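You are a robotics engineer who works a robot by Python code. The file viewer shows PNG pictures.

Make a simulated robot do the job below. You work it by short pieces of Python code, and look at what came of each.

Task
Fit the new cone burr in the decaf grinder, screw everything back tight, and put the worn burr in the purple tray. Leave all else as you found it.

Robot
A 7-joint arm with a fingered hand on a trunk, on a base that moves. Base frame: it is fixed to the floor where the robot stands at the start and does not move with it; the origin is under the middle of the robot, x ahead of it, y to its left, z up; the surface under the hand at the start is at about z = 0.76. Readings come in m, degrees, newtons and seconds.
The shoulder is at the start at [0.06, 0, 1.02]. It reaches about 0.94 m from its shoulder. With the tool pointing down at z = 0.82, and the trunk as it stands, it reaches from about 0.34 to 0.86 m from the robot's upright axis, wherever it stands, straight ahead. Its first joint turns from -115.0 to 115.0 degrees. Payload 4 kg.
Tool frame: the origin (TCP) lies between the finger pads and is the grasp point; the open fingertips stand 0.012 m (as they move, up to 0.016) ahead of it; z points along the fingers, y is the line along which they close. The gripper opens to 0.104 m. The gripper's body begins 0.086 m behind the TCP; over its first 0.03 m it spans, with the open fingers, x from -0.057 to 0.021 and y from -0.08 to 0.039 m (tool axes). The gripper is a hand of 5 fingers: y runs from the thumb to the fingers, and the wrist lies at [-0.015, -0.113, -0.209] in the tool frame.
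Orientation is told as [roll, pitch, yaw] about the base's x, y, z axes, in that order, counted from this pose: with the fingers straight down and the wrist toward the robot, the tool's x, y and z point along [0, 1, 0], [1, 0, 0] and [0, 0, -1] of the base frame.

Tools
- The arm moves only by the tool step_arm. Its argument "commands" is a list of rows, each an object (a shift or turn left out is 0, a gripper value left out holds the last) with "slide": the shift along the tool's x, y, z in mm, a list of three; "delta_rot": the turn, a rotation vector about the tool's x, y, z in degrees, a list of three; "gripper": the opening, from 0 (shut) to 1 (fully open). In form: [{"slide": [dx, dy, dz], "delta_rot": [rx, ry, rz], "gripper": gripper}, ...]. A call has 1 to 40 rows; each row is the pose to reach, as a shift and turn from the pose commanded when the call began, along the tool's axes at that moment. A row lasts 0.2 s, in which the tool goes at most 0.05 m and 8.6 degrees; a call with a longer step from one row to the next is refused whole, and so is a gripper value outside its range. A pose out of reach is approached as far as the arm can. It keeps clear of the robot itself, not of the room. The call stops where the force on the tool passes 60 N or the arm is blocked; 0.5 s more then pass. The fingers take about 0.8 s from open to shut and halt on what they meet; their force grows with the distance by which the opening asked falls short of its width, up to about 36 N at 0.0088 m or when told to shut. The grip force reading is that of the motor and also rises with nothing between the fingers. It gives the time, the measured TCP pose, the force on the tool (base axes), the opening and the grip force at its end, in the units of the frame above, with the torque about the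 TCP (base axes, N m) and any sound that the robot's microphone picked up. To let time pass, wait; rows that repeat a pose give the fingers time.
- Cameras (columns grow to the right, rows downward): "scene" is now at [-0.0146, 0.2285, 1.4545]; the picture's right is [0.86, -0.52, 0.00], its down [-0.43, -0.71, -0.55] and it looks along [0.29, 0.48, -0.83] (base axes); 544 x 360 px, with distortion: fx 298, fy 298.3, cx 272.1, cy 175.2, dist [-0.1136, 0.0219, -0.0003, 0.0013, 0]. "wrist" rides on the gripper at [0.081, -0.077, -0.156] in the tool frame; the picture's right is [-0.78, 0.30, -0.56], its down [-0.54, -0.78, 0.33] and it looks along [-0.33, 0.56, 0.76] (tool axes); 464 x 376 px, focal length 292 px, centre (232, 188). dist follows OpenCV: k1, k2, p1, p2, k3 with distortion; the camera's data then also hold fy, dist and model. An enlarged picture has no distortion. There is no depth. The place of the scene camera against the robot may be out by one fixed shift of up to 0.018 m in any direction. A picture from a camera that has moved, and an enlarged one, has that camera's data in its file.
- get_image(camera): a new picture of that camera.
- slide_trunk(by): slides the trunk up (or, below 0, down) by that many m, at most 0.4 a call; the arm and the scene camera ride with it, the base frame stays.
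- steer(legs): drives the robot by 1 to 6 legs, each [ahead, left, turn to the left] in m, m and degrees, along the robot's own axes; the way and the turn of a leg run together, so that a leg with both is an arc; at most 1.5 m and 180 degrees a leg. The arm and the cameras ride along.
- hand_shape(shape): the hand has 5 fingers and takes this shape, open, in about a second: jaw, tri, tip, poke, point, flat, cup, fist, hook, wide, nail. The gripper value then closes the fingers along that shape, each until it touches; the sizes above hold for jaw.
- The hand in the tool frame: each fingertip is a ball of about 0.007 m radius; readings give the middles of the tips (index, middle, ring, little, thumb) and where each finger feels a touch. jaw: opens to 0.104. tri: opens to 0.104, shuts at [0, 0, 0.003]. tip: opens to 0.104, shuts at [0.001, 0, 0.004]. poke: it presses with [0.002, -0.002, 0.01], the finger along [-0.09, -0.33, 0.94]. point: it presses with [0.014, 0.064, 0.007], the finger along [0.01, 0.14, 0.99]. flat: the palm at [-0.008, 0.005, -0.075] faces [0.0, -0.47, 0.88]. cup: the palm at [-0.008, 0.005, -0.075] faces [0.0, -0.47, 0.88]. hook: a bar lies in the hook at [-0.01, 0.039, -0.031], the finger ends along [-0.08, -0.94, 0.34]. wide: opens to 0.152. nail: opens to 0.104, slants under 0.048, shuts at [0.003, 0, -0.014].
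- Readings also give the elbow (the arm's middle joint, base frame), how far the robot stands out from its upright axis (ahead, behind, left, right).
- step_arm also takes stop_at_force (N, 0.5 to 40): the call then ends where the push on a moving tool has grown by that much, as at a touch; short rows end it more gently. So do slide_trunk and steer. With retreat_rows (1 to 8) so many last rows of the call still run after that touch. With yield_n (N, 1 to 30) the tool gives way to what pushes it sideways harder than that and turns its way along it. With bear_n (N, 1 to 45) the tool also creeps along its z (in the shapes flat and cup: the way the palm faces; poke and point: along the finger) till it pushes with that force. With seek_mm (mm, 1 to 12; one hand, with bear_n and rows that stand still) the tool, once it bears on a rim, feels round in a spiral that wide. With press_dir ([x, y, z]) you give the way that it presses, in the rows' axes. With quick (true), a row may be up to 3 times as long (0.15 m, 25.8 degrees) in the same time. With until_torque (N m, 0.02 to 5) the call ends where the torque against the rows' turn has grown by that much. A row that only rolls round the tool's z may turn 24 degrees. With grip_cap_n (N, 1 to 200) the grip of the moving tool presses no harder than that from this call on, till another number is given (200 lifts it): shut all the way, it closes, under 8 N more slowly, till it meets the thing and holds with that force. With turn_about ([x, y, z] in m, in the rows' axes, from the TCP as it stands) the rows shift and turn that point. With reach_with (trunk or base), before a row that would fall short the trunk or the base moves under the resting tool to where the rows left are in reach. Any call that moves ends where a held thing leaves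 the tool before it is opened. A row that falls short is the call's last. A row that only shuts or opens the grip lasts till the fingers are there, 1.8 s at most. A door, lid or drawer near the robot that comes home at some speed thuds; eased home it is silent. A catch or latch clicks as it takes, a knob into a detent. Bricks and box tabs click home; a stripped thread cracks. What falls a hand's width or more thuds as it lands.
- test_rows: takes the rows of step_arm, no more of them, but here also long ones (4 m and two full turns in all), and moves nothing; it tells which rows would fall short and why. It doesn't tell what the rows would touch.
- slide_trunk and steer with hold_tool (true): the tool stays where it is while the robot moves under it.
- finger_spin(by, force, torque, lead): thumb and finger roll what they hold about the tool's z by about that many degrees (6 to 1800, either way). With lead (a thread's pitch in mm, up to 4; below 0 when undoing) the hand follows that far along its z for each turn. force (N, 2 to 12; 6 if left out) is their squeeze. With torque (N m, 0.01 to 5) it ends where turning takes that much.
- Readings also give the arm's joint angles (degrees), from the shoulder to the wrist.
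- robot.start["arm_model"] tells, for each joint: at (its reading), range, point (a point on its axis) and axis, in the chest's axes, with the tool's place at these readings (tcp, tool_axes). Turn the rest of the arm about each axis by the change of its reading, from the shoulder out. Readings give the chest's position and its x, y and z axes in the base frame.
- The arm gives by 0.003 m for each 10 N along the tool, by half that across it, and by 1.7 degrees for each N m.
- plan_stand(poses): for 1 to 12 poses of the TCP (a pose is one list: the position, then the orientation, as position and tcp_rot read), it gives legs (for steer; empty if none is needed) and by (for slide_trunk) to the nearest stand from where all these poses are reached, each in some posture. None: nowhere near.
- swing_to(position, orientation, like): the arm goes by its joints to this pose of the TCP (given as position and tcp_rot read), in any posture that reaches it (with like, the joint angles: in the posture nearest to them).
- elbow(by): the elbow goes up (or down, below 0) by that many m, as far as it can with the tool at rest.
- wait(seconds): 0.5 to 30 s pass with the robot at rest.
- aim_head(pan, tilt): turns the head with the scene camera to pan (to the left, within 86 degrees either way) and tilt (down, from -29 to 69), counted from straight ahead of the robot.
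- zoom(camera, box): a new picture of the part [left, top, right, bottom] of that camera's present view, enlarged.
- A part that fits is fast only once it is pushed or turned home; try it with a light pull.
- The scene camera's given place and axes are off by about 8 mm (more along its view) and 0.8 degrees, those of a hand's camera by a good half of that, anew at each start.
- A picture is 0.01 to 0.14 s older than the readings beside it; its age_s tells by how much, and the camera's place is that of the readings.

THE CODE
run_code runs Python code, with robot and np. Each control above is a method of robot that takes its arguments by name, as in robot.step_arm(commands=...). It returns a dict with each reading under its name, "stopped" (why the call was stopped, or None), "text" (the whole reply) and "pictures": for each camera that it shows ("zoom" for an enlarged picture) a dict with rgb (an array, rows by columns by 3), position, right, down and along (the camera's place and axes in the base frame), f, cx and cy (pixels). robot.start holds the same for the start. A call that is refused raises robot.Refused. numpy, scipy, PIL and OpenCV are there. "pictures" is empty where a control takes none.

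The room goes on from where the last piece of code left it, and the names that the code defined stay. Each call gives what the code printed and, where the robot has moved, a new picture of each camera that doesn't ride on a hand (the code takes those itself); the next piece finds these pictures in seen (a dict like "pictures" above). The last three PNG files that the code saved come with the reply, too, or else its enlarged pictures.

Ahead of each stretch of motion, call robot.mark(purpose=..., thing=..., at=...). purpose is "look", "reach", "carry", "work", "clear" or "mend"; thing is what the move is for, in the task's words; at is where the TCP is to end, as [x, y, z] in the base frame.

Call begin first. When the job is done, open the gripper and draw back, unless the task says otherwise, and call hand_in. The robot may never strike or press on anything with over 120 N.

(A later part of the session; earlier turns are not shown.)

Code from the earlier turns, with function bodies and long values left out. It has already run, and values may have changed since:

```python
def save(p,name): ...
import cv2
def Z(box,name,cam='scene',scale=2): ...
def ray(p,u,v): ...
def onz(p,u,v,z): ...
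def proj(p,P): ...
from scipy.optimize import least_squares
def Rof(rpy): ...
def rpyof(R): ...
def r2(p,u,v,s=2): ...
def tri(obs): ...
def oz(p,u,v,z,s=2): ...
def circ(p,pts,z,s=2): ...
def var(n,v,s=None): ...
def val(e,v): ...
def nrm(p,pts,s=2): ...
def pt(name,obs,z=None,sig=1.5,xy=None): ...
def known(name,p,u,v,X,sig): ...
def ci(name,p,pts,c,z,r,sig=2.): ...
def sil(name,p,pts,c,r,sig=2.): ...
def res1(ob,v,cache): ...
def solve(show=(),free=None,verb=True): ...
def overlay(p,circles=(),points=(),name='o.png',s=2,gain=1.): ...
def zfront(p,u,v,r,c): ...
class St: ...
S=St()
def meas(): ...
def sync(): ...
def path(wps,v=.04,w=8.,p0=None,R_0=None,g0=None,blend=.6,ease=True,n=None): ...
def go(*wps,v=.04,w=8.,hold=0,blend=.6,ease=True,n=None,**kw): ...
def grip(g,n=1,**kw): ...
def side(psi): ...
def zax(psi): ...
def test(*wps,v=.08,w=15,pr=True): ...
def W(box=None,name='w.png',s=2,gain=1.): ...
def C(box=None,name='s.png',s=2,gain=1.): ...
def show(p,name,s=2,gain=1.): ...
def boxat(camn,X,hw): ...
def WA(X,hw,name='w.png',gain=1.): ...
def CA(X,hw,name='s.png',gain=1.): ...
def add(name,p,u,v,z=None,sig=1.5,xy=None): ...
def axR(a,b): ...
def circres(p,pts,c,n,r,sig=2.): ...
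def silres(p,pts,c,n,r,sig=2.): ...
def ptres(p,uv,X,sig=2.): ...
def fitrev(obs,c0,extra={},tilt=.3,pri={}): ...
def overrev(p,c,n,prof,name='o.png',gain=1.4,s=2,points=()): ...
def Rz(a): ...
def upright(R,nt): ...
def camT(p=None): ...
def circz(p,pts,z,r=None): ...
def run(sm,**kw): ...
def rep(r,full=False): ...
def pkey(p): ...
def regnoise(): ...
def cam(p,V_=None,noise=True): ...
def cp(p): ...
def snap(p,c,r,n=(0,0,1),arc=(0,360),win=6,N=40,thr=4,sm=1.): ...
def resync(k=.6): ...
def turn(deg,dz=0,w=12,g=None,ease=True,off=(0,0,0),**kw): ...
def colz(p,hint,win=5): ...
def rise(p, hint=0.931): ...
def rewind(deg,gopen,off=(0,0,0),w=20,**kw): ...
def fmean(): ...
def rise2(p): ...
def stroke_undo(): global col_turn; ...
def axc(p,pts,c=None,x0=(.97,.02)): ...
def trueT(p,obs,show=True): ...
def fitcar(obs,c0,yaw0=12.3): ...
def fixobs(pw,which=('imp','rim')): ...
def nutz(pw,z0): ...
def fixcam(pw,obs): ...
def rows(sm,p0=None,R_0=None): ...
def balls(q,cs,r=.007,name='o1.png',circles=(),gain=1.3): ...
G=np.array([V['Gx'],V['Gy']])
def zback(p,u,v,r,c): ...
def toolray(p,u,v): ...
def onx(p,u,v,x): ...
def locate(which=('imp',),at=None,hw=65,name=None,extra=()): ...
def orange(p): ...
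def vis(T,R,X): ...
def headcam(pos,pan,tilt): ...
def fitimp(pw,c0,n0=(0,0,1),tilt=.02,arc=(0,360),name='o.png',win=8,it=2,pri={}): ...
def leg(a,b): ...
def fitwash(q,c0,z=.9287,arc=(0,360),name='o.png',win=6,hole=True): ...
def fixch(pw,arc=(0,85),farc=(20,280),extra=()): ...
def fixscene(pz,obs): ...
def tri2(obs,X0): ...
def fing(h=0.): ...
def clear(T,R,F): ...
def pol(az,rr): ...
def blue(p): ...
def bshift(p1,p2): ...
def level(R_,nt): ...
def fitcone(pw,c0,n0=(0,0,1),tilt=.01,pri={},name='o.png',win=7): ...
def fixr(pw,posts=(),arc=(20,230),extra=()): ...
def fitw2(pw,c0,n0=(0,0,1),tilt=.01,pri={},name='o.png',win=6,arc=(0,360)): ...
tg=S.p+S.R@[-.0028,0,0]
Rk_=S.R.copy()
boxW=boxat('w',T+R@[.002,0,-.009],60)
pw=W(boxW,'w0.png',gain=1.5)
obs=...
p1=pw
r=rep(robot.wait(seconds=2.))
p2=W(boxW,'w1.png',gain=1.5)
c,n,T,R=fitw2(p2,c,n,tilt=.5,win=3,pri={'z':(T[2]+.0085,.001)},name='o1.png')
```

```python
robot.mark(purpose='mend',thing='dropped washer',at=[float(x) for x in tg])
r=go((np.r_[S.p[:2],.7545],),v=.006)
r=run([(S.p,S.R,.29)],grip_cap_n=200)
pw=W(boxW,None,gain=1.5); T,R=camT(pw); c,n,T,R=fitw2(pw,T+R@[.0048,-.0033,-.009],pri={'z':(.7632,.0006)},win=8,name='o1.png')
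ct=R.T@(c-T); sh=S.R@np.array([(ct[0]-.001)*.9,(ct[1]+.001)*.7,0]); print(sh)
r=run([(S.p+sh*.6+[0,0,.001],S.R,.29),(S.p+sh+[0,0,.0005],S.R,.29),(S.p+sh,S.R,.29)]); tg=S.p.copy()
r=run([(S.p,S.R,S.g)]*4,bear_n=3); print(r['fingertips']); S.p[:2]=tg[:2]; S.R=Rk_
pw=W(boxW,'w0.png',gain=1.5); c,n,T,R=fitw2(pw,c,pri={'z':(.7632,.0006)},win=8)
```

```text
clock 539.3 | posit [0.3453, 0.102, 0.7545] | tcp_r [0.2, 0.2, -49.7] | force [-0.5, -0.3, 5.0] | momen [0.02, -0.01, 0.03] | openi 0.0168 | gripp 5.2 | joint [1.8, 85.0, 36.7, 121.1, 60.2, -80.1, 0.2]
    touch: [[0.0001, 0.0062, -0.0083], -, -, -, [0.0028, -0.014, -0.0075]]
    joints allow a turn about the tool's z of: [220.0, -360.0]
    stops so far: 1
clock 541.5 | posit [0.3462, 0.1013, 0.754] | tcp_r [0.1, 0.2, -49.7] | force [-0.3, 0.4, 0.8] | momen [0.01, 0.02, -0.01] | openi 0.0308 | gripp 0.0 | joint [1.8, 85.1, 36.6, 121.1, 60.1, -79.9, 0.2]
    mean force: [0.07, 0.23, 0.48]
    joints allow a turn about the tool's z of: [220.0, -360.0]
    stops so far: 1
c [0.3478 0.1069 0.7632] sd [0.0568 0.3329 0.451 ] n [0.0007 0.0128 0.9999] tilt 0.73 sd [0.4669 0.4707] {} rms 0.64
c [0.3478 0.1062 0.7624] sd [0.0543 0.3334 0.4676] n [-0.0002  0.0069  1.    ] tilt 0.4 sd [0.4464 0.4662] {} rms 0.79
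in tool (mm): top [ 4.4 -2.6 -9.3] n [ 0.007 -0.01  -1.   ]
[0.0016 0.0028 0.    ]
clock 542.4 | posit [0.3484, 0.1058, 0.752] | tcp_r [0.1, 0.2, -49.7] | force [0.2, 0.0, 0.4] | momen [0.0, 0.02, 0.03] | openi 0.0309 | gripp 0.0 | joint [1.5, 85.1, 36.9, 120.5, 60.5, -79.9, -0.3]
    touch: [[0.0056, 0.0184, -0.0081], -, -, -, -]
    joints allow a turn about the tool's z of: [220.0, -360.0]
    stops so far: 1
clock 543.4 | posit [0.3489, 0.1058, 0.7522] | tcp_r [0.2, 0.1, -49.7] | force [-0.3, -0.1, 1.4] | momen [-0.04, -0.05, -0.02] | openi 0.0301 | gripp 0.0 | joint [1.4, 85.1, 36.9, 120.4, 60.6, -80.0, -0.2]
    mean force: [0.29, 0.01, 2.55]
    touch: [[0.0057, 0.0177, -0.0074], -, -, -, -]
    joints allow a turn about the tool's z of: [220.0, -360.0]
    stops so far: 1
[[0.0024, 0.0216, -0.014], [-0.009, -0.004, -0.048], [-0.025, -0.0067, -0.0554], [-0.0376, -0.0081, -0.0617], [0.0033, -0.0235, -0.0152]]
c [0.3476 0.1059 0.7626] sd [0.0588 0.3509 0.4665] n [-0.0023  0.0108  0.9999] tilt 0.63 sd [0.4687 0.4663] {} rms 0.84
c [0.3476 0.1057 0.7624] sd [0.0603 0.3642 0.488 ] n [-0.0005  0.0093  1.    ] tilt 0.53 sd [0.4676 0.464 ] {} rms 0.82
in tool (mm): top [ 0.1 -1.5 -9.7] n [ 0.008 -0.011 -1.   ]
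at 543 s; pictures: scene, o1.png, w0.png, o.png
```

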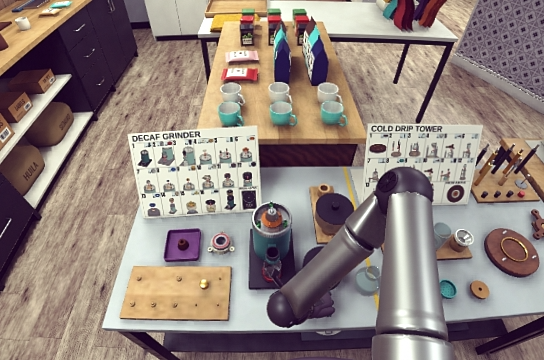

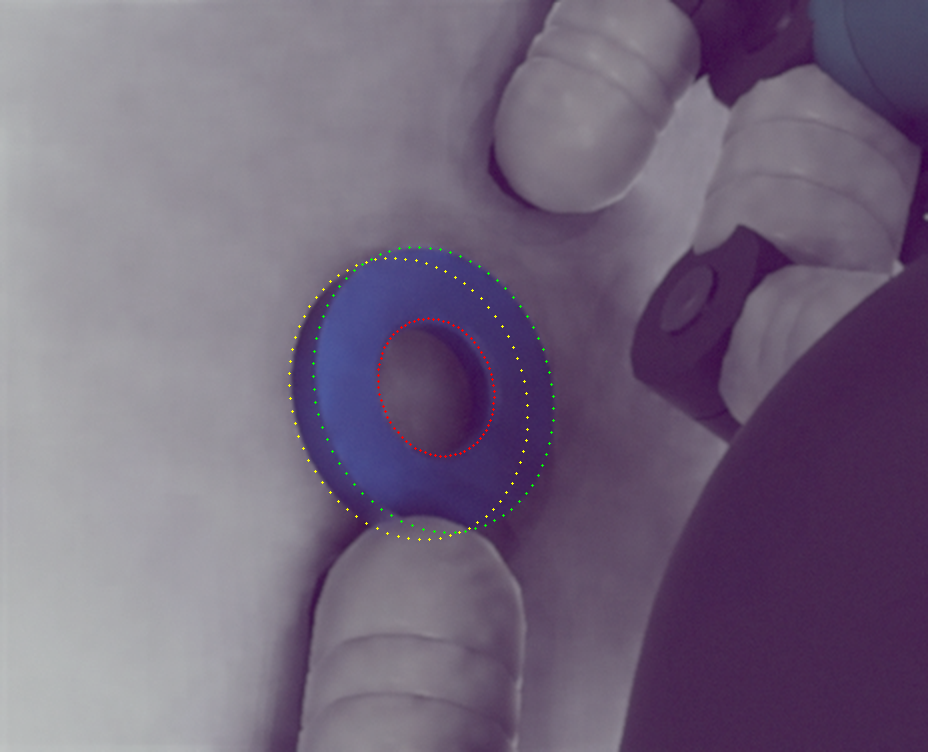

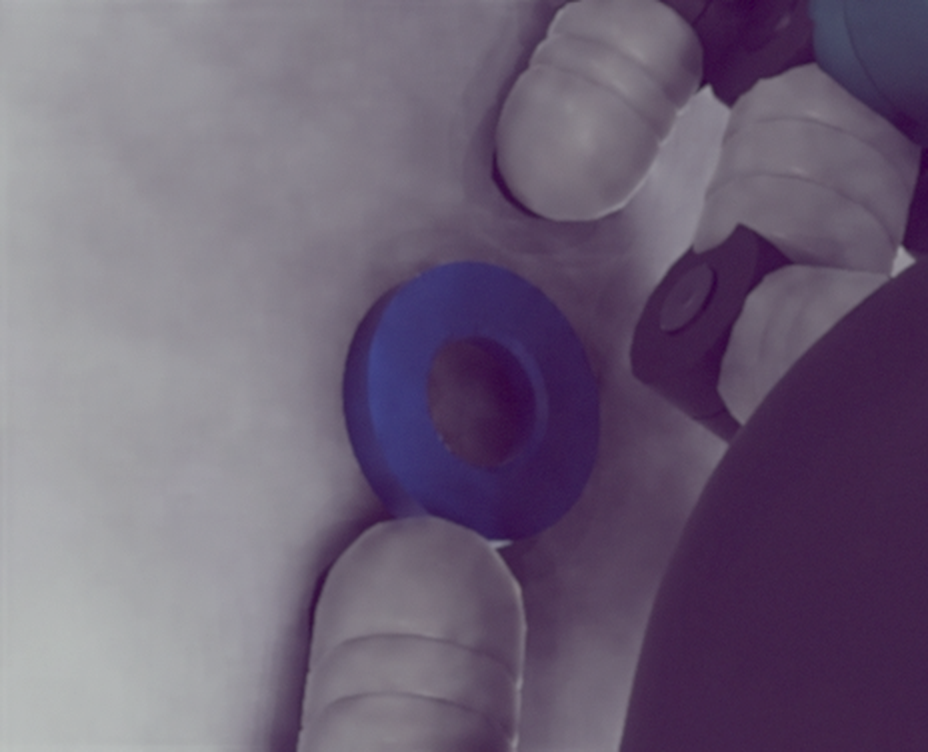

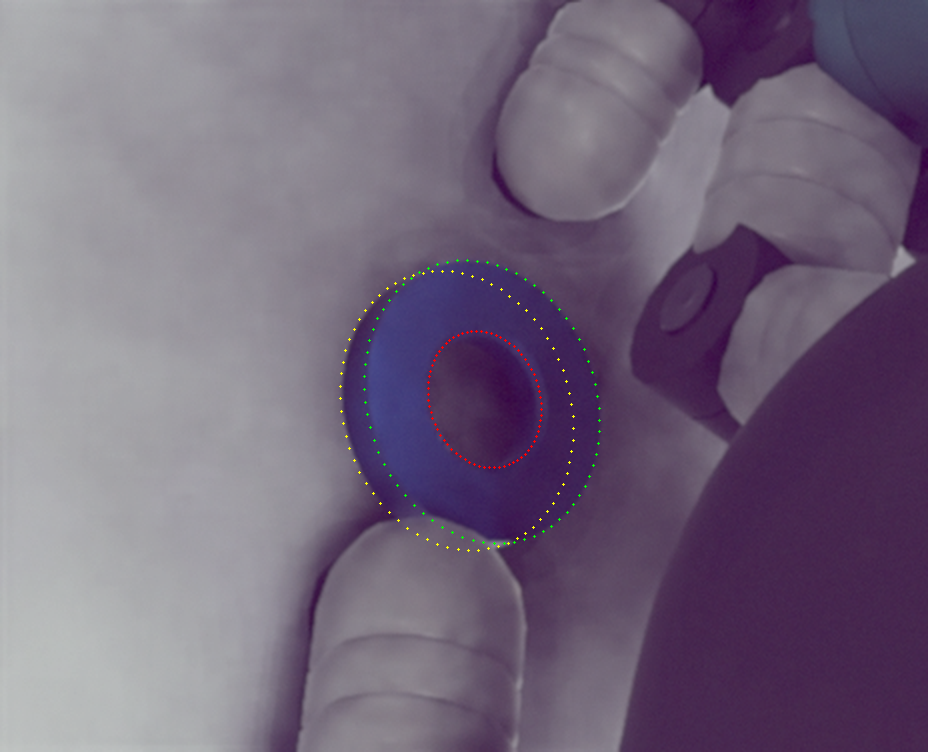

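```python
r=run([(S.p,S.R,0)]*5,bear_n=3,grip_cap_n=5); print(r['fingertips']); S.p[:2]=tg[:2]; S.R=Rk_
r=run([(S.p+[0,0,z],S.R,0) for z in (.003,.008,.016,.024,.027)]); print(r['fingertips'])
p1=W(boxW,'w0.png',gain=1.5); T,R=camT(p1); c,n,T,R=fitw2(p1,T+R@[.001,-.003,-.009],tilt=.2,win=8,pri={'z':(T[2]+.009,.001)})
```

```text
clock 545.2 | posit [0.3484, 0.1059, 0.7523] | tcp_r [0.2, 0.2, -49.7] | force [0.0, 0.7, 2.2] | momen [-0.01, -0.02, -0.05] | openi 0.0162 | gripp 5.6 | joint [1.5, 85.0, 36.9, 120.5, 60.6, -79.9, -0.2]
    mean force: [-0.24, 0.23, 2.87]
    touch: [[0.0019, 0.0105, -0.0091], -, -, -, [0.0008, -0.011, -0.0095]]
    joints allow a turn about the tool's z of: [220.0, -360.0]
    stops so far: 1
[[0.0025, 0.0156, -0.0138], [-0.0086, -0.0038, -0.056], [-0.025, -0.0056, -0.0628], [-0.0364, -0.0071, -0.0679], [0.0022, -0.0166, -0.0153]]
clock 546.6 | posit [0.3478, 0.1069, 0.7788] | tcp_r [0.1, 0.3, -49.7] | force [-0.6, -1.0, -0.4] | momen [-0.03, 0.01, 0.0] | openi 0.0151 | gripp 5.0 | joint [2.3, 81.2, 39.1, 123.7, 63.3, -80.4, -1.0]
    touch: [[-0.0011, 0.0101, -0.0078], -, -, -, [-0.0002, -0.0123, -0.0065]]
    joints allow a turn about the tool's z of: [270.0, -360.0]
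    stops so far: 1
[[0.0026, 0.014, -0.0138], [-0.0086, -0.0038, -0.056], [-0.025, -0.0053, -0.0644], [-0.036, -0.0067, -0.0687], [0.0022, -0.0166, -0.0153]]
c [0.3465 0.1047 0.7834] sd [0.1097 0.5632 0.8142] n [0.2433 0.114  0.9632] tilt 15.58 sd [1.2732 1.8417] {} rms 1.22
c [0.3466 0.1047 0.7836] sd [0.0943 0.4698 0.6737] n [0.2775 0.1368 0.9509] tilt 18.02 sd [1.1255 1.4729] {} rms 0.93
in tool (mm): top [-0.4  0.4 -5.9] n [ 0.303  0.071 -0.95 ]
at 547 s; pictures: scene, w0.png, o.png
```

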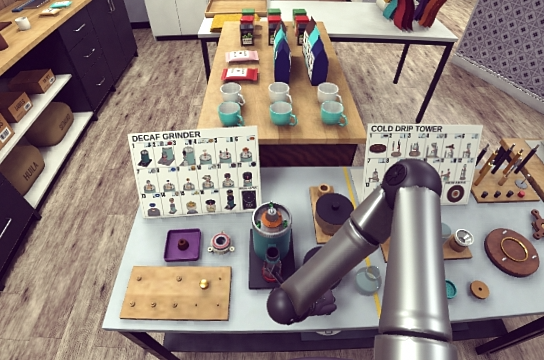

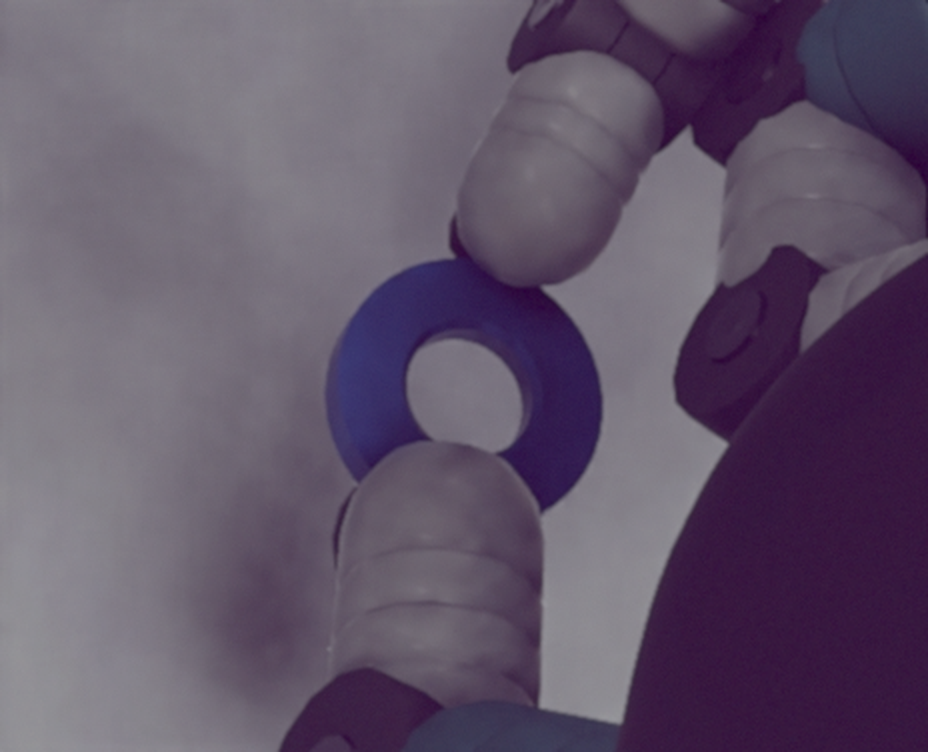

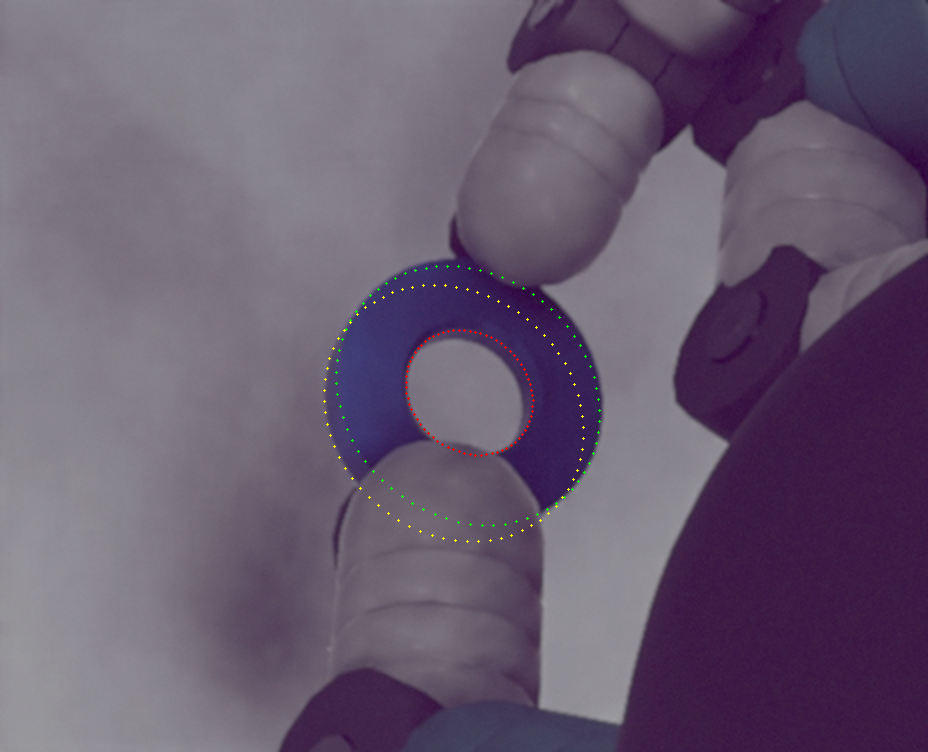

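```python
r=rep(robot.wait(seconds=2.)); p2=W(boxW,'w1.png',gain=1.5); print(bshift(p1,p2))
def silfit(p,c0,n0,pri,name='o.png',excl=()):
    """fit the washer to its blue mask (outer silhouette and see-through hole)"""
    from scipy.optimize import minimize
    B=blue(p); q=cp(p); t=np.linspace(0,2*np.pi,48,endpoint=False)[:,None]; H,Wd=B.shape
    a=np.asarray(p['rgb']).astype(float); m=np.ones_like(B)
    for poly in excl: cv2.fillPoly(m,[(np.array(poly)/2).astype(np.int32)],0)
    def rend(x):
        c=x[:3]; n=axR(*x[3:5])[:,2]; e1=np.cross([0,1,0],n); e1/=np.linalg.norm(e1); e2=np.cross(n,e1); ring=np.cos(t)*e1+np.sin(t)*e2
        P=lambda h,r:np.round((proj(q,c+h*n+r*ring)+.5)*4*16-8).astype(np.int32)
        im=np.zeros((H*4,Wd*4),np.uint8); cv2.fillConvexPoly(im,cv2.convexHull(np.r_[P(0,.0116),P(-.0037,.0116)]),255,cv2.LINE_8,4)
        h1=np.zeros_like(im); h2=h1.copy(); cv2.fillConvexPoly(h1,P(-.0007,.0053),255,cv2.LINE_8,4); cv2.fillConvexPoly(h2,P(-.003,.0053),255,cv2.LINE_8,4); im[(h1>0)&(h2>0)]=0
        return cv2.GaussianBlur(cv2.resize(im,(Wd,H),interpolation=cv2.INTER_AREA).astype(np.float32)/255,(0,0),2)
    Bs=cv2.GaussianBlur(B,(0,0),2); ax=np.cross([0,0,1.],n0)
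    x0=np.r_[c0,ax[:2]]; n_=axR(*x0[3:5])[:,2]
    if n_@n0<.999:
        s=least_squares(lambda y:axR(*y)[:,2]-n0,[0,0]); x0[3:]=s.x
    sc=np.array([.001]*3+[.05]*2)
    def f(y):
        x=x0+y*sc; return np.r_[((rend(x)-Bs)*m).ravel()[::2]*.3,(x[2]-pri[0])/pri[1]]
    def J(y): return np.array([(f(y+.08*e)-f(y-.08*e))/.16 for e in np.eye(5)]).T
    s=least_squares(f,np.zeros(5),jac=J,max_nfev=25); x=x0+s.x*sc; c=x[:3]; n=axR(*x[3:5])[:,2]
    overrev(p,c,n,[(0,.0116),(-.0007,.0053),(-.0037,.0116),(-.003,.0053)],name=name,gain=1.6)
    T,R=camT(p); print('in tool (mm): top',(R.T@(c-T)*1000).round(1),'n',(R.T@n).round(3),'tilt',np.degrees(np.arccos(n[2])).round(1)); return c,n,T,R
EX=[[(345,490),(370,455),(420,432),(480,435),(520,465),(552,505),(552,752),(320,752)],[(445,200),(445,262),(480,285),(520,297),(560,292),(640,200)]]
for p in (p1,p2):
    T,R=camT(p); c_,n_,T,R=silfit(p,T+R@[.0005,-.001,-.0078],R@np.array([.25,.03,-.967]),(T[2]+.008,.0007),excl=EX)
```

```text
clock 548.6 | posit [0.3481, 0.1065, 0.7788] | tcp_r [0.1, 0.2, -49.7] | force [0.5, -0.6, -0.1] | momen [-0.02, -0.05, -0.02] | openi 0.0151 | gripp 4.9 | joint [2.3, 81.2, 39.1, 123.7, 63.3, -80.4, -1.0]
    mean force: [0.04, 0.14, -0.18]
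    touch: [[-0.0011, 0.0096, -0.0079], -, -, -, [-0.001, -0.0122, -0.0066]]
    stops so far: 1
[-0.0203  0.0538]
in tool (mm): top [ 0.6 -0.3 -7.8] n [ 0.291 -0.044 -0.956] tilt 16.9
in tool (mm): top [ 0.5 -0.3 -7.6] n [ 0.279 -0.045 -0.959] tilt 16.2
at 549 s; pictures: scene, w1.png, o.png
```

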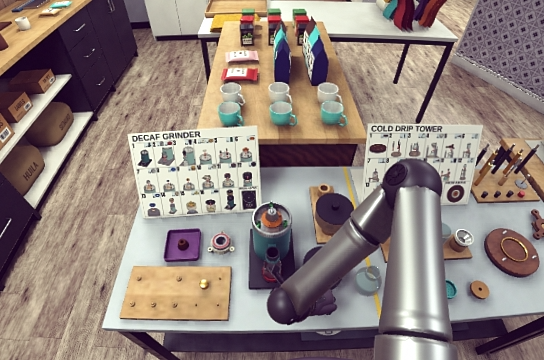

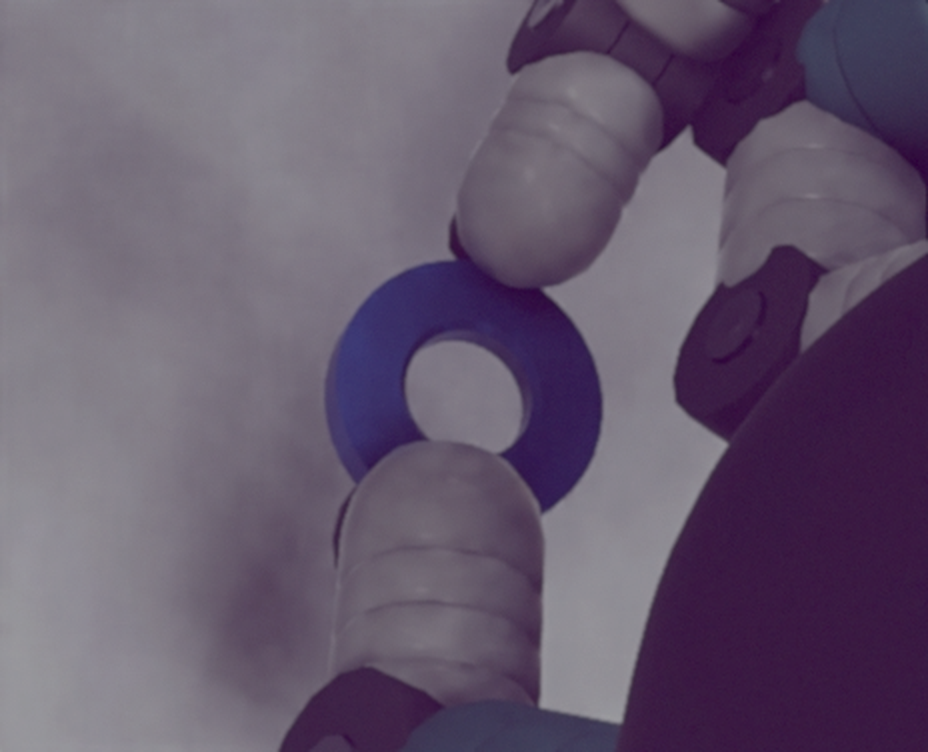

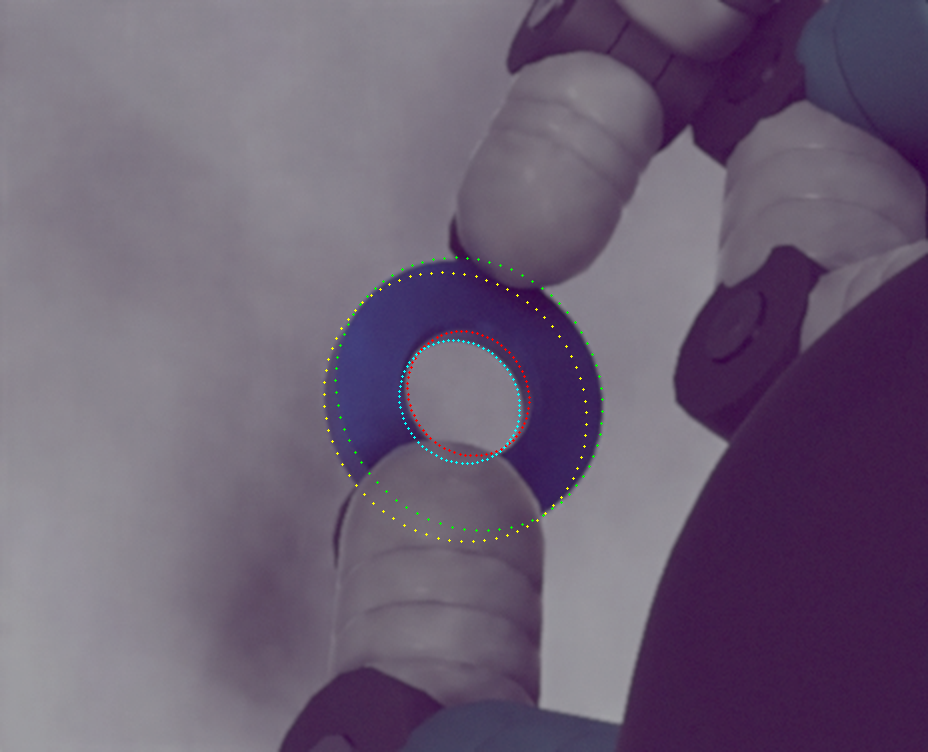

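```python
cW=np.array([.001,-.0012,-.0088]); nW=R.T@n_
Rg=level(Rof([0,0,-30]),nW); print(rpyof(Rg))
Tg=np.r_[G,.9862+.0037+.003]-Rg@cW; print(Tg)
Rm=level(Rof([0,0,-45]),(nW+[0,0,-1])/np.linalg.norm(nW+[0,0,-1]))
wps=((S.p+[0,.005,.06],Rm),([.355,.135,.93],),([.42,.19,1.01],Rg),(Tg+[-.015,-.01,.022],),(Tg+[0,0,.012],),(Tg,))
sm,t=test(*wps,(Tg-[0,0,.022],)); assert 'every row' in t
robot.mark(purpose='carry',thing='washer',at=[float(x) for x in Tg-[0,0,.02]])
r=go(wps[0],v=.018,w=3); assert not r['stopped']
p3=W(boxW,'w1.png',gain=1.5); print(bshift(p2,p3))
```

```text
[ 16.1936   2.5553 -29.6364]
[0.5104 0.2551 0.9841]
6 every row is in reach

clock 550.0 | posit [0.3474, 0.108, 0.839] | tcp_r [8.0, 1.3, -44.7] | force [-0.2, 0.4, 0.1] | momen [0.01, 0.0, 0.01] | openi 0.0151 | gripp 5.6 | joint [6.8, 72.0, 42.8, 135.0, 57.5, -80.1, 2.5]
    touch: [[-0.0008, 0.0093, -0.0081], -, -, -, [-0.0011, -0.0118, -0.0069]]
    joints allow a turn about the tool's z of: [280.0, -360.0]
    stops so far: 1
[-0.0576 -0.032 ]
at 550 s; pictures: scene, w1.png
```

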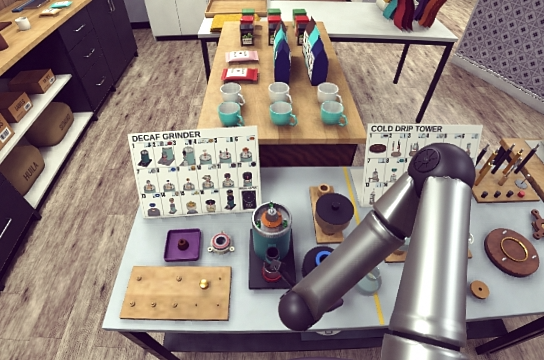

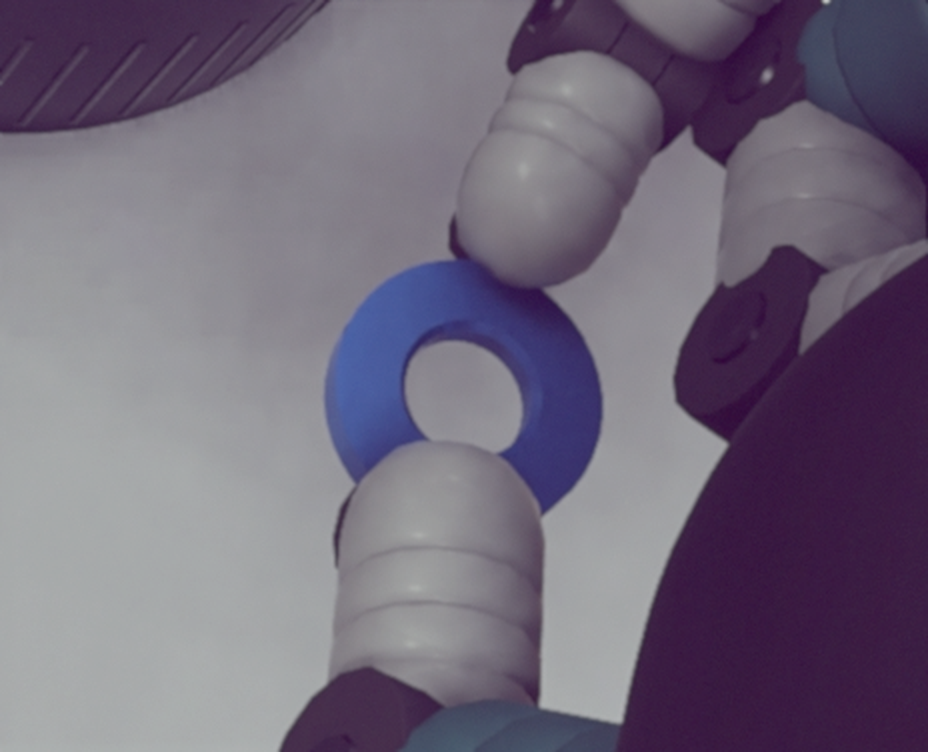

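```python
r=go(*wps[1:],v=.022,w=4,blend=.7); assert not r['stopped'] and 'out of reach' not in r['text']
p4=W(boxW,'w1.png',gain=1.4); print(bshift(p2,p4))
pw2=WA(np.r_[G,.96],100,'w0.png',gain=1.3)
pz=CA(np.r_[G,.98],18,'c1.png',gain=1.3)
```

```text
clock 553.8 | posit [0.5119, 0.2553, 0.9822] | tcp_r [16.3, 2.5, -29.5] | force [0.5, 0.2, 0.6] | momen [0.01, 0.01, 0.01] | openi 0.015 | gripp 5.2 | joint [10.7, 57.3, 63.2, 110.9, 74.2, -65.8, -39.0]
    touch: [[-0.0005, 0.0086, -0.0075], -, -, -, [-0.0006, -0.012, -0.0066]]
    joints allow a turn about the tool's z of: [290.0, -270.0]
    stops so far: 1
[-0.0482 -0.0526]
at 554 s; pictures: scene, w1.png, w0.png, c1.png
```

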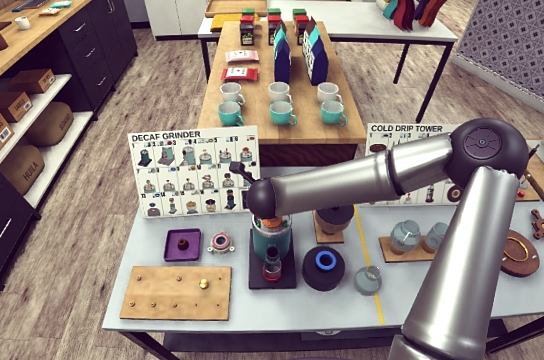

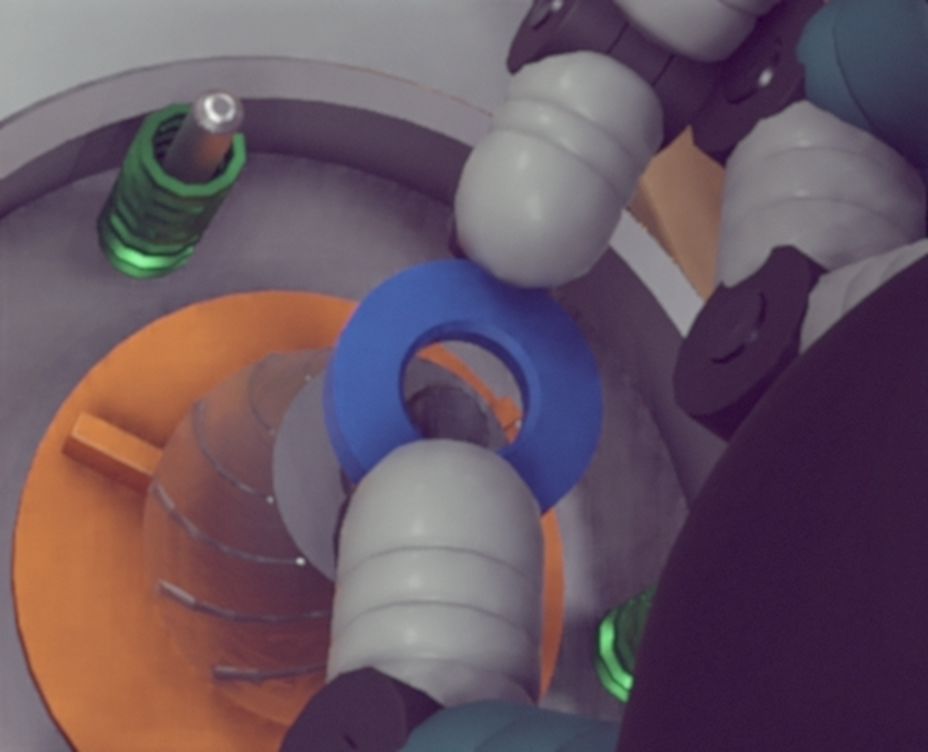

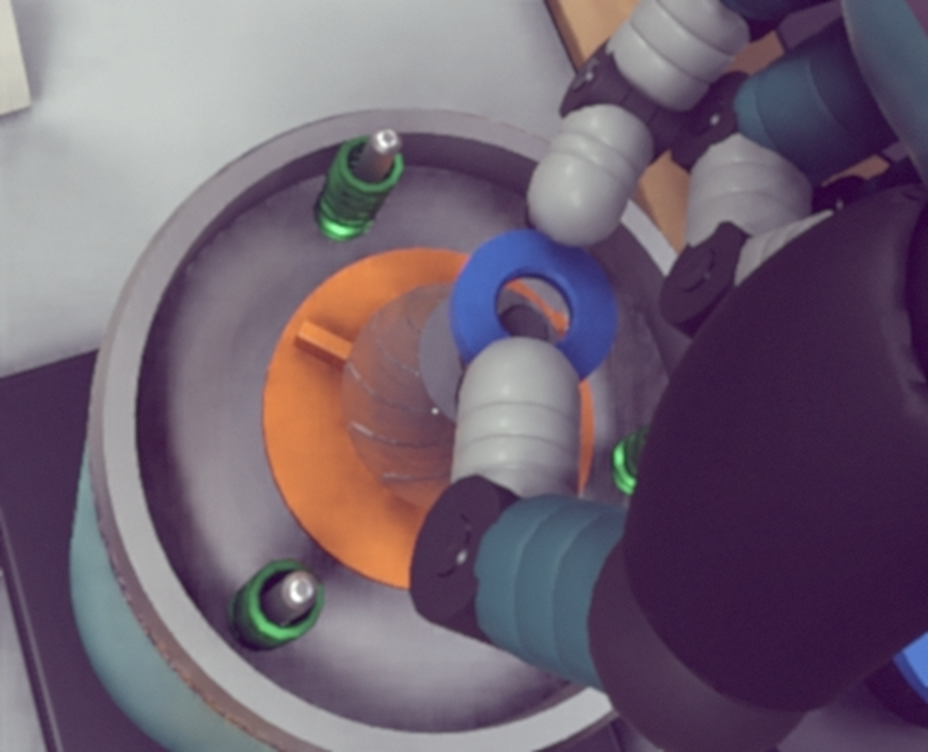

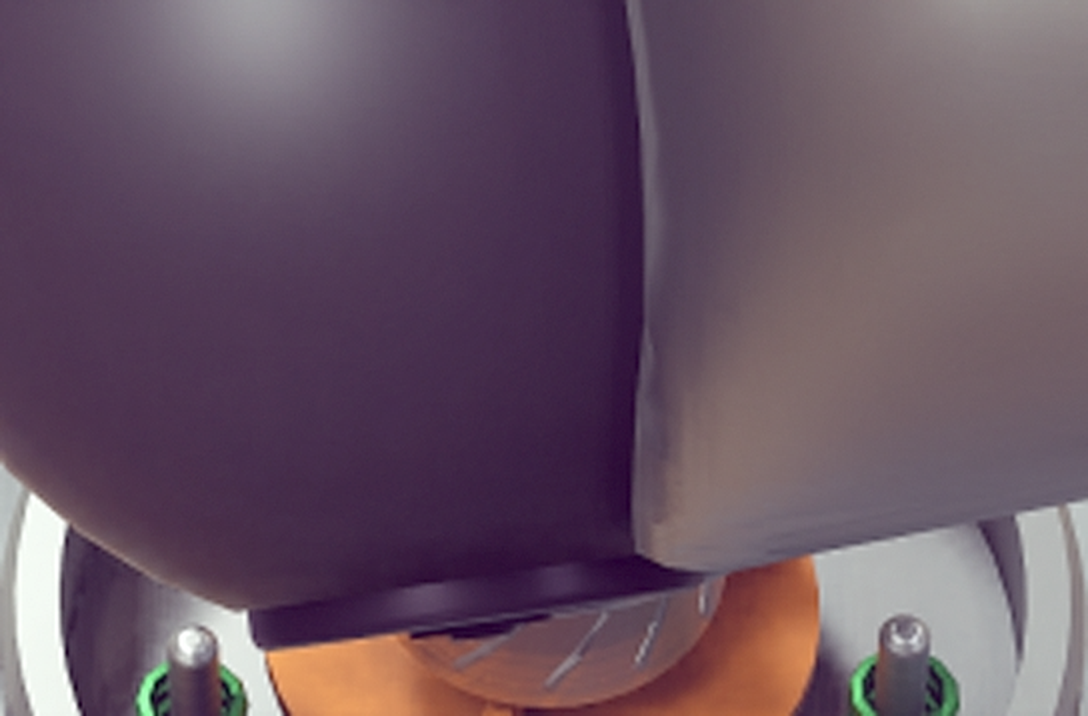

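```python
q,T2,R2=fixr(pw2,[(0,(386,142)),(1,(298,590))],arc=(20,190))
q4={k:v for k,v in p4.items() if not k.startswith('_')}; q4['nonoise']=True; q4['position']=np.array(q['position'])+np.array(p4['position'])-np.array(pw2['position'])
zc=(T2+R2@cW)[2]
c_,n_,T,R=silfit(q4,T2+R2@cW,R2@nW,(zc,.0003),excl=EX,name='o1.png')
print('washer top',c_,'err',(G-c_[:2])*1000,'n',n_,'cmd',S.p,'true',T2)
overlay(q4,circles=[(*G,.9862,.003,'red'),(*G,.9852,.0039,'yellow'),(*G,.9687,.0116),(*G,c_[2]-.0007,.0053,'white')],name='o.png',gain=1.5)
```

```text
true TCP [0.5112 0.2551 0.9836] corr [0.0165 1.3601 0.1277] rms 0.34
true TCP [0.5112 0.2551 0.9836] corr [0.0166 1.3611 0.1496] rms 0.34
in tool (mm): top [ 1.2 -0.9 -8.7] n [ 0.331 -0.033 -0.943] tilt 3.3
washer top [0.5101 0.2543 0.9924] err [-1.1446 -0.1303] n [0.0388 0.0415 0.9984] cmd [0.5104 0.2551 0.9841] true [0.5112 0.2551 0.9836]
at 554 s; pictures: o1.png, o.png
```

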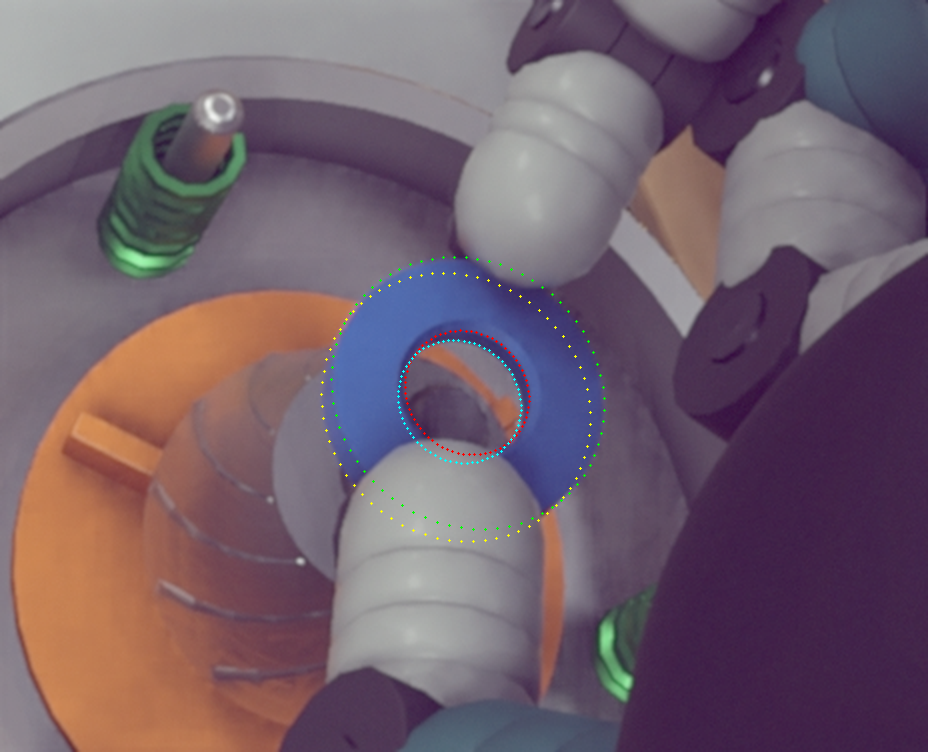

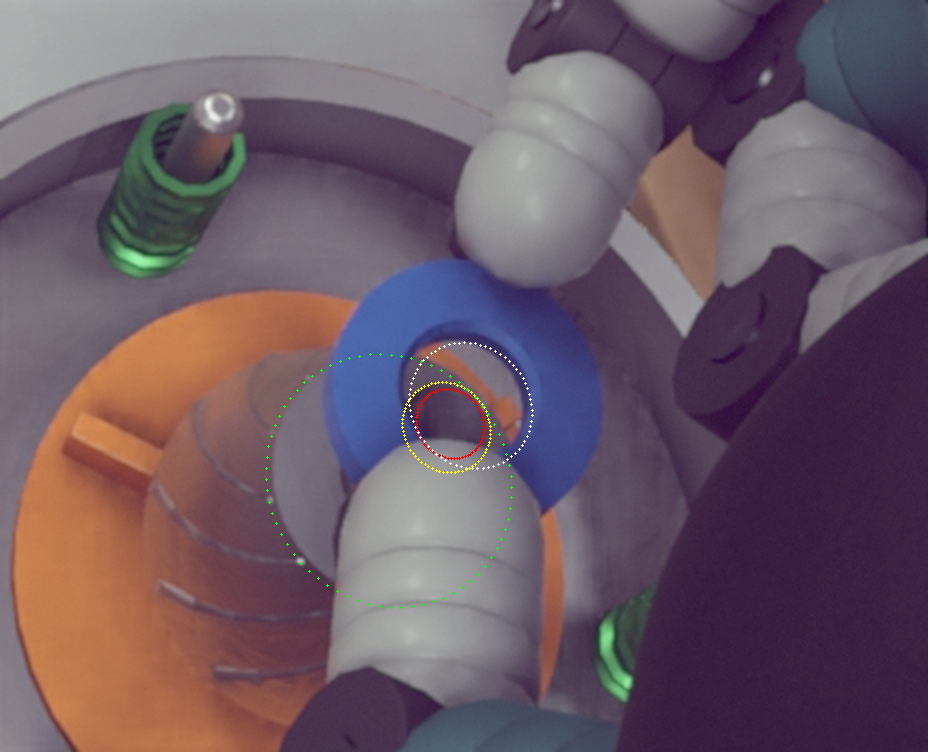

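```python
cW=R.T@(c_-T); nW=R.T@n_
def washerr(name='o1.png'):
    p4=W(boxW,None); pw2=WA(np.r_[G,.96],100,None); q,T2,R2=fixr(pw2,arc=(20,190))
    q4={k:v for k,v in p4.items() if not k.startswith('_')}; q4['nonoise']=True; q4['position']=np.array(q['position'])+np.array(p4['position'])-np.array(pw2['position'])
    c_,n_,T,R=silfit(q4,T2+R2@cW,R2@nW,((T2+R2@cW)[2],.0003),excl=EX,name=name); print('washer top',c_,'err',(G-c_[:2])*1000,'cmd',S.p); return G-c_[:2],c_
r=run([(S.p+[-.0008,-.0001,-.001],S.R,0)]*2)
e,c_=washerr()
if np.linalg.norm(e)<.0008:
    r=go((S.p+np.r_[e*.4,-.008],),v=.002,ease=False,stop_at_force=2); e,c_=washerr('o.png')
```

```text
clock 554.2 | posit [0.511, 0.2541, 0.9829] | tcp_r [16.3, 2.5, -29.5] | force [-0.5, -1.0, 0.6] | momen [0.02, 0.0, 0.0] | openi 0.015 | gripp 4.7 | joint [10.7, 57.3, 63.2, 111.0, 74.2, -65.8, -38.8]
    touch: [[-0.0006, 0.0096, -0.0075], -, -, -, [-0.0012, -0.0123, -0.0073]]
    joints allow a turn about the tool's z of: [290.0, -270.0]
    stops so far: 1
true TCP [0.5105 0.2549 0.9831] corr [-0.9813  0.5752  0.4859] rms 0.22
true TCP [0.5105 0.2549 0.9831] corr [-0.9856  0.5746  0.467 ] rms 0.21
in tool (mm): top [ 1.2 -0.9 -8.7] n [ 0.326 -0.038 -0.944] tilt 2.7
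washer top [0.5093 0.254  0.9919] err [-0.3593  0.1094] cmd [0.5096 0.255  0.9831]
clock 555.6 | posit [0.511, 0.2559, 0.9751] | tcp_r [16.3, 2.5, -29.5] | force [0.2, -1.1, 0.4] | momen [-0.01, 0.01, 0.01] | openi 0.015 | gripp 5.1 | joint [10.1, 58.1, 62.3, 111.0, 73.1, -65.7, -37.9]
    touch: [[-0.0013, 0.0088, -0.0077], -, -, -, [-0.0013, -0.012, -0.0068]]
    joints allow a turn about the tool's z of: [290.0, -270.0]
    stops so far: 1
true TCP [0.5102 0.2556 0.9758] corr [-0.4365 -1.141  -0.2217] rms 0.21
true TCP [0.5102 0.2556 0.9758] corr [-0.4309 -1.1328 -0.2362] rms 0.21
in tool (mm): top [ 1.2 -0.9 -8.7] n [ 0.342 -0.027 -0.939] tilt 3.8
washer top [0.5092 0.2548 0.9845] err [-0.1642 -0.619 ] cmd [0.5095 0.255  0.9751]
at 556 s; pictures: scene, o1.png, o.png
```

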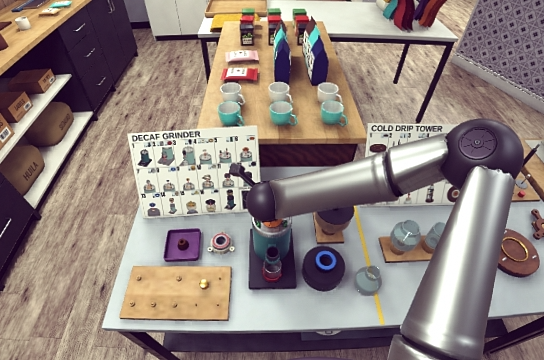

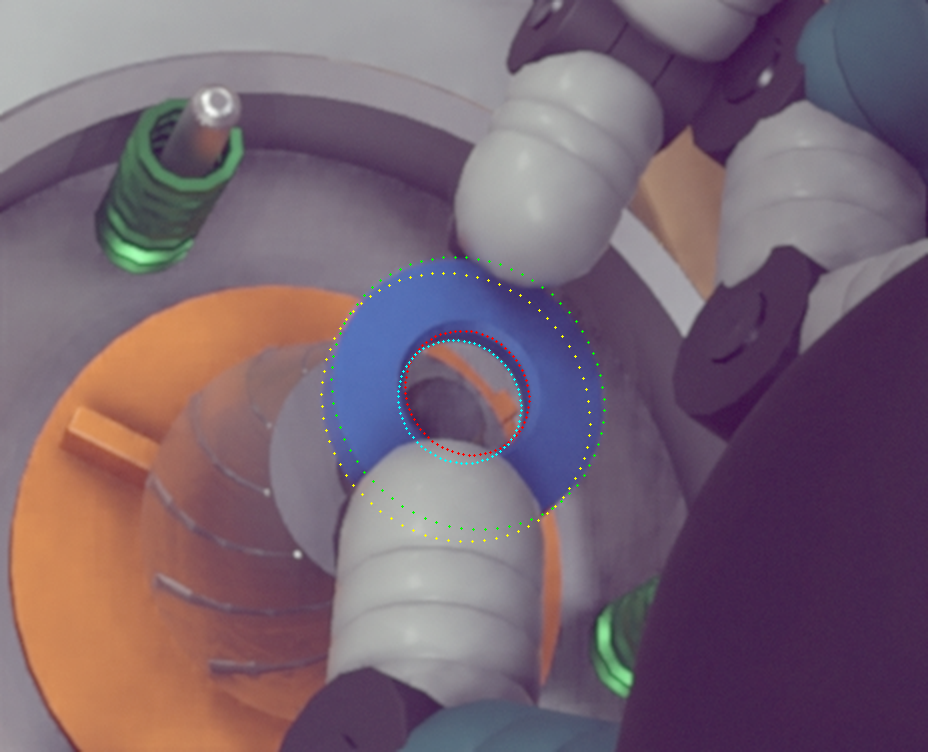

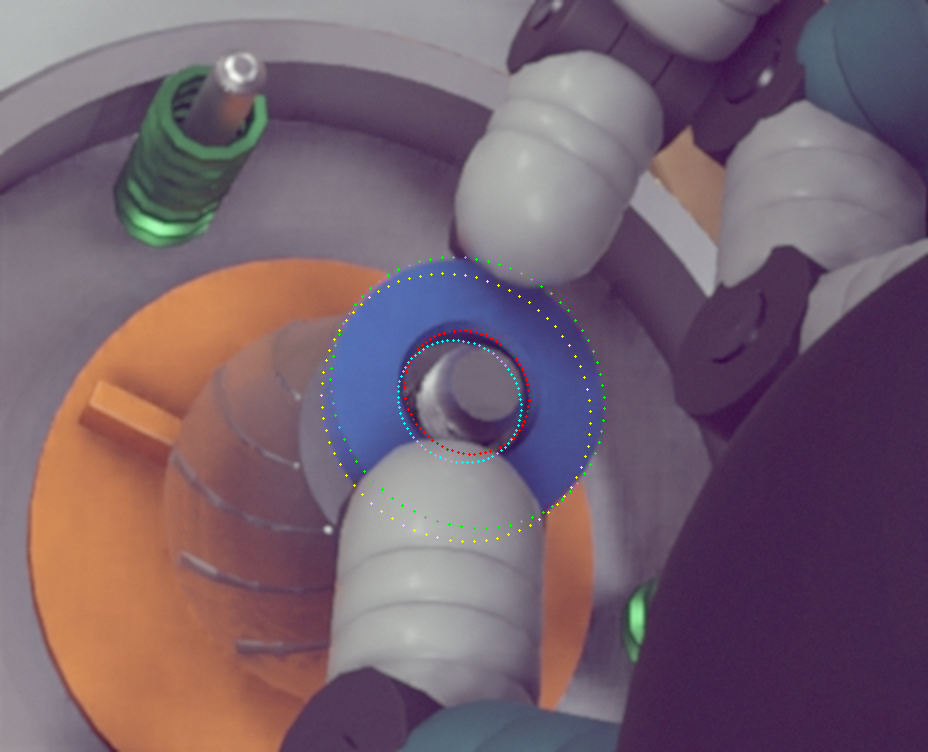

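```python
r=go((S.p+[-.0001,-.0005,-.001],),(S.p+[-.0001,-.0005,-.0115],),v=.002,ease=False,blend=0,stop_at_force=2.5)
p4=W(boxW,'w1.png',gain=1.4)
r=run([(S.p+[0,0,.0005],S.R,.26)],grip_cap_n=200)
robot.mark(purpose='reach',thing='brass nut',at=[.345,.424,.786])
r=go((S.p+[0,0,.035],None,.3),(S.p+[-.02,.02,.06],Rof([8,1,-20]),.4),v=.02); assert not r['stopped']
pw2=WA(np.r_[G,.965],55,'w0.png',gain=1.3)
```

```text
clock 557.6 | posit [0.51, 0.2546, 0.9656] | tcp_r [16.3, 2.5, -29.5] | force [0.5, 0.3, -0.5] | momen [0.02, 0.01, -0.05] | openi 0.0152 | gripp 4.8 | joint [9.7, 59.1, 61.2, 111.1, 71.7, -65.4, -36.7]
    touch: [[-0.0006, 0.0086, -0.0082], -, -, -, [-0.0017, -0.0122, -0.0066]]
    joints allow a turn about the tool's z of: [290.0, -270.0]
    stops so far: 1
    stopped in row 6: the force on the tool changed by as much as was asked; the commanded pose now lies on the row's line, as far along as the tool got
clock 559.0 | posit [0.51, 0.2545, 0.9658] | tcp_r [16.3, 2.5, -29.5] | force [-0.4, -0.2, 0.5] | momen [-0.03, 0.0, -0.01] | openi 0.0278 | gripp 0.0 | joint [9.7, 59.1, 61.2, 111.1, 71.7, -65.4, -36.7]
    joints allow a turn about the tool's z of: [290.0, -270.0]
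    stops so far: 1
clock 560.6 | posit [0.4902, 0.2757, 1.0271] | tcp_r [8.0, 1.0, -19.8] | force [0.3, 0.2, -0.4] | momen [0.01, 0.03, 0.0] | openi 0.0415 | gripp 0.1 | joint [8.3, 51.5, 67.2, 108.7, 84.4, -68.5, -56.1]
    joints allow a turn about the tool's z of: [290.0, -70.0]
    stops so far: 1
at 561 s; pictures: scene, w1.png, w0.png
```

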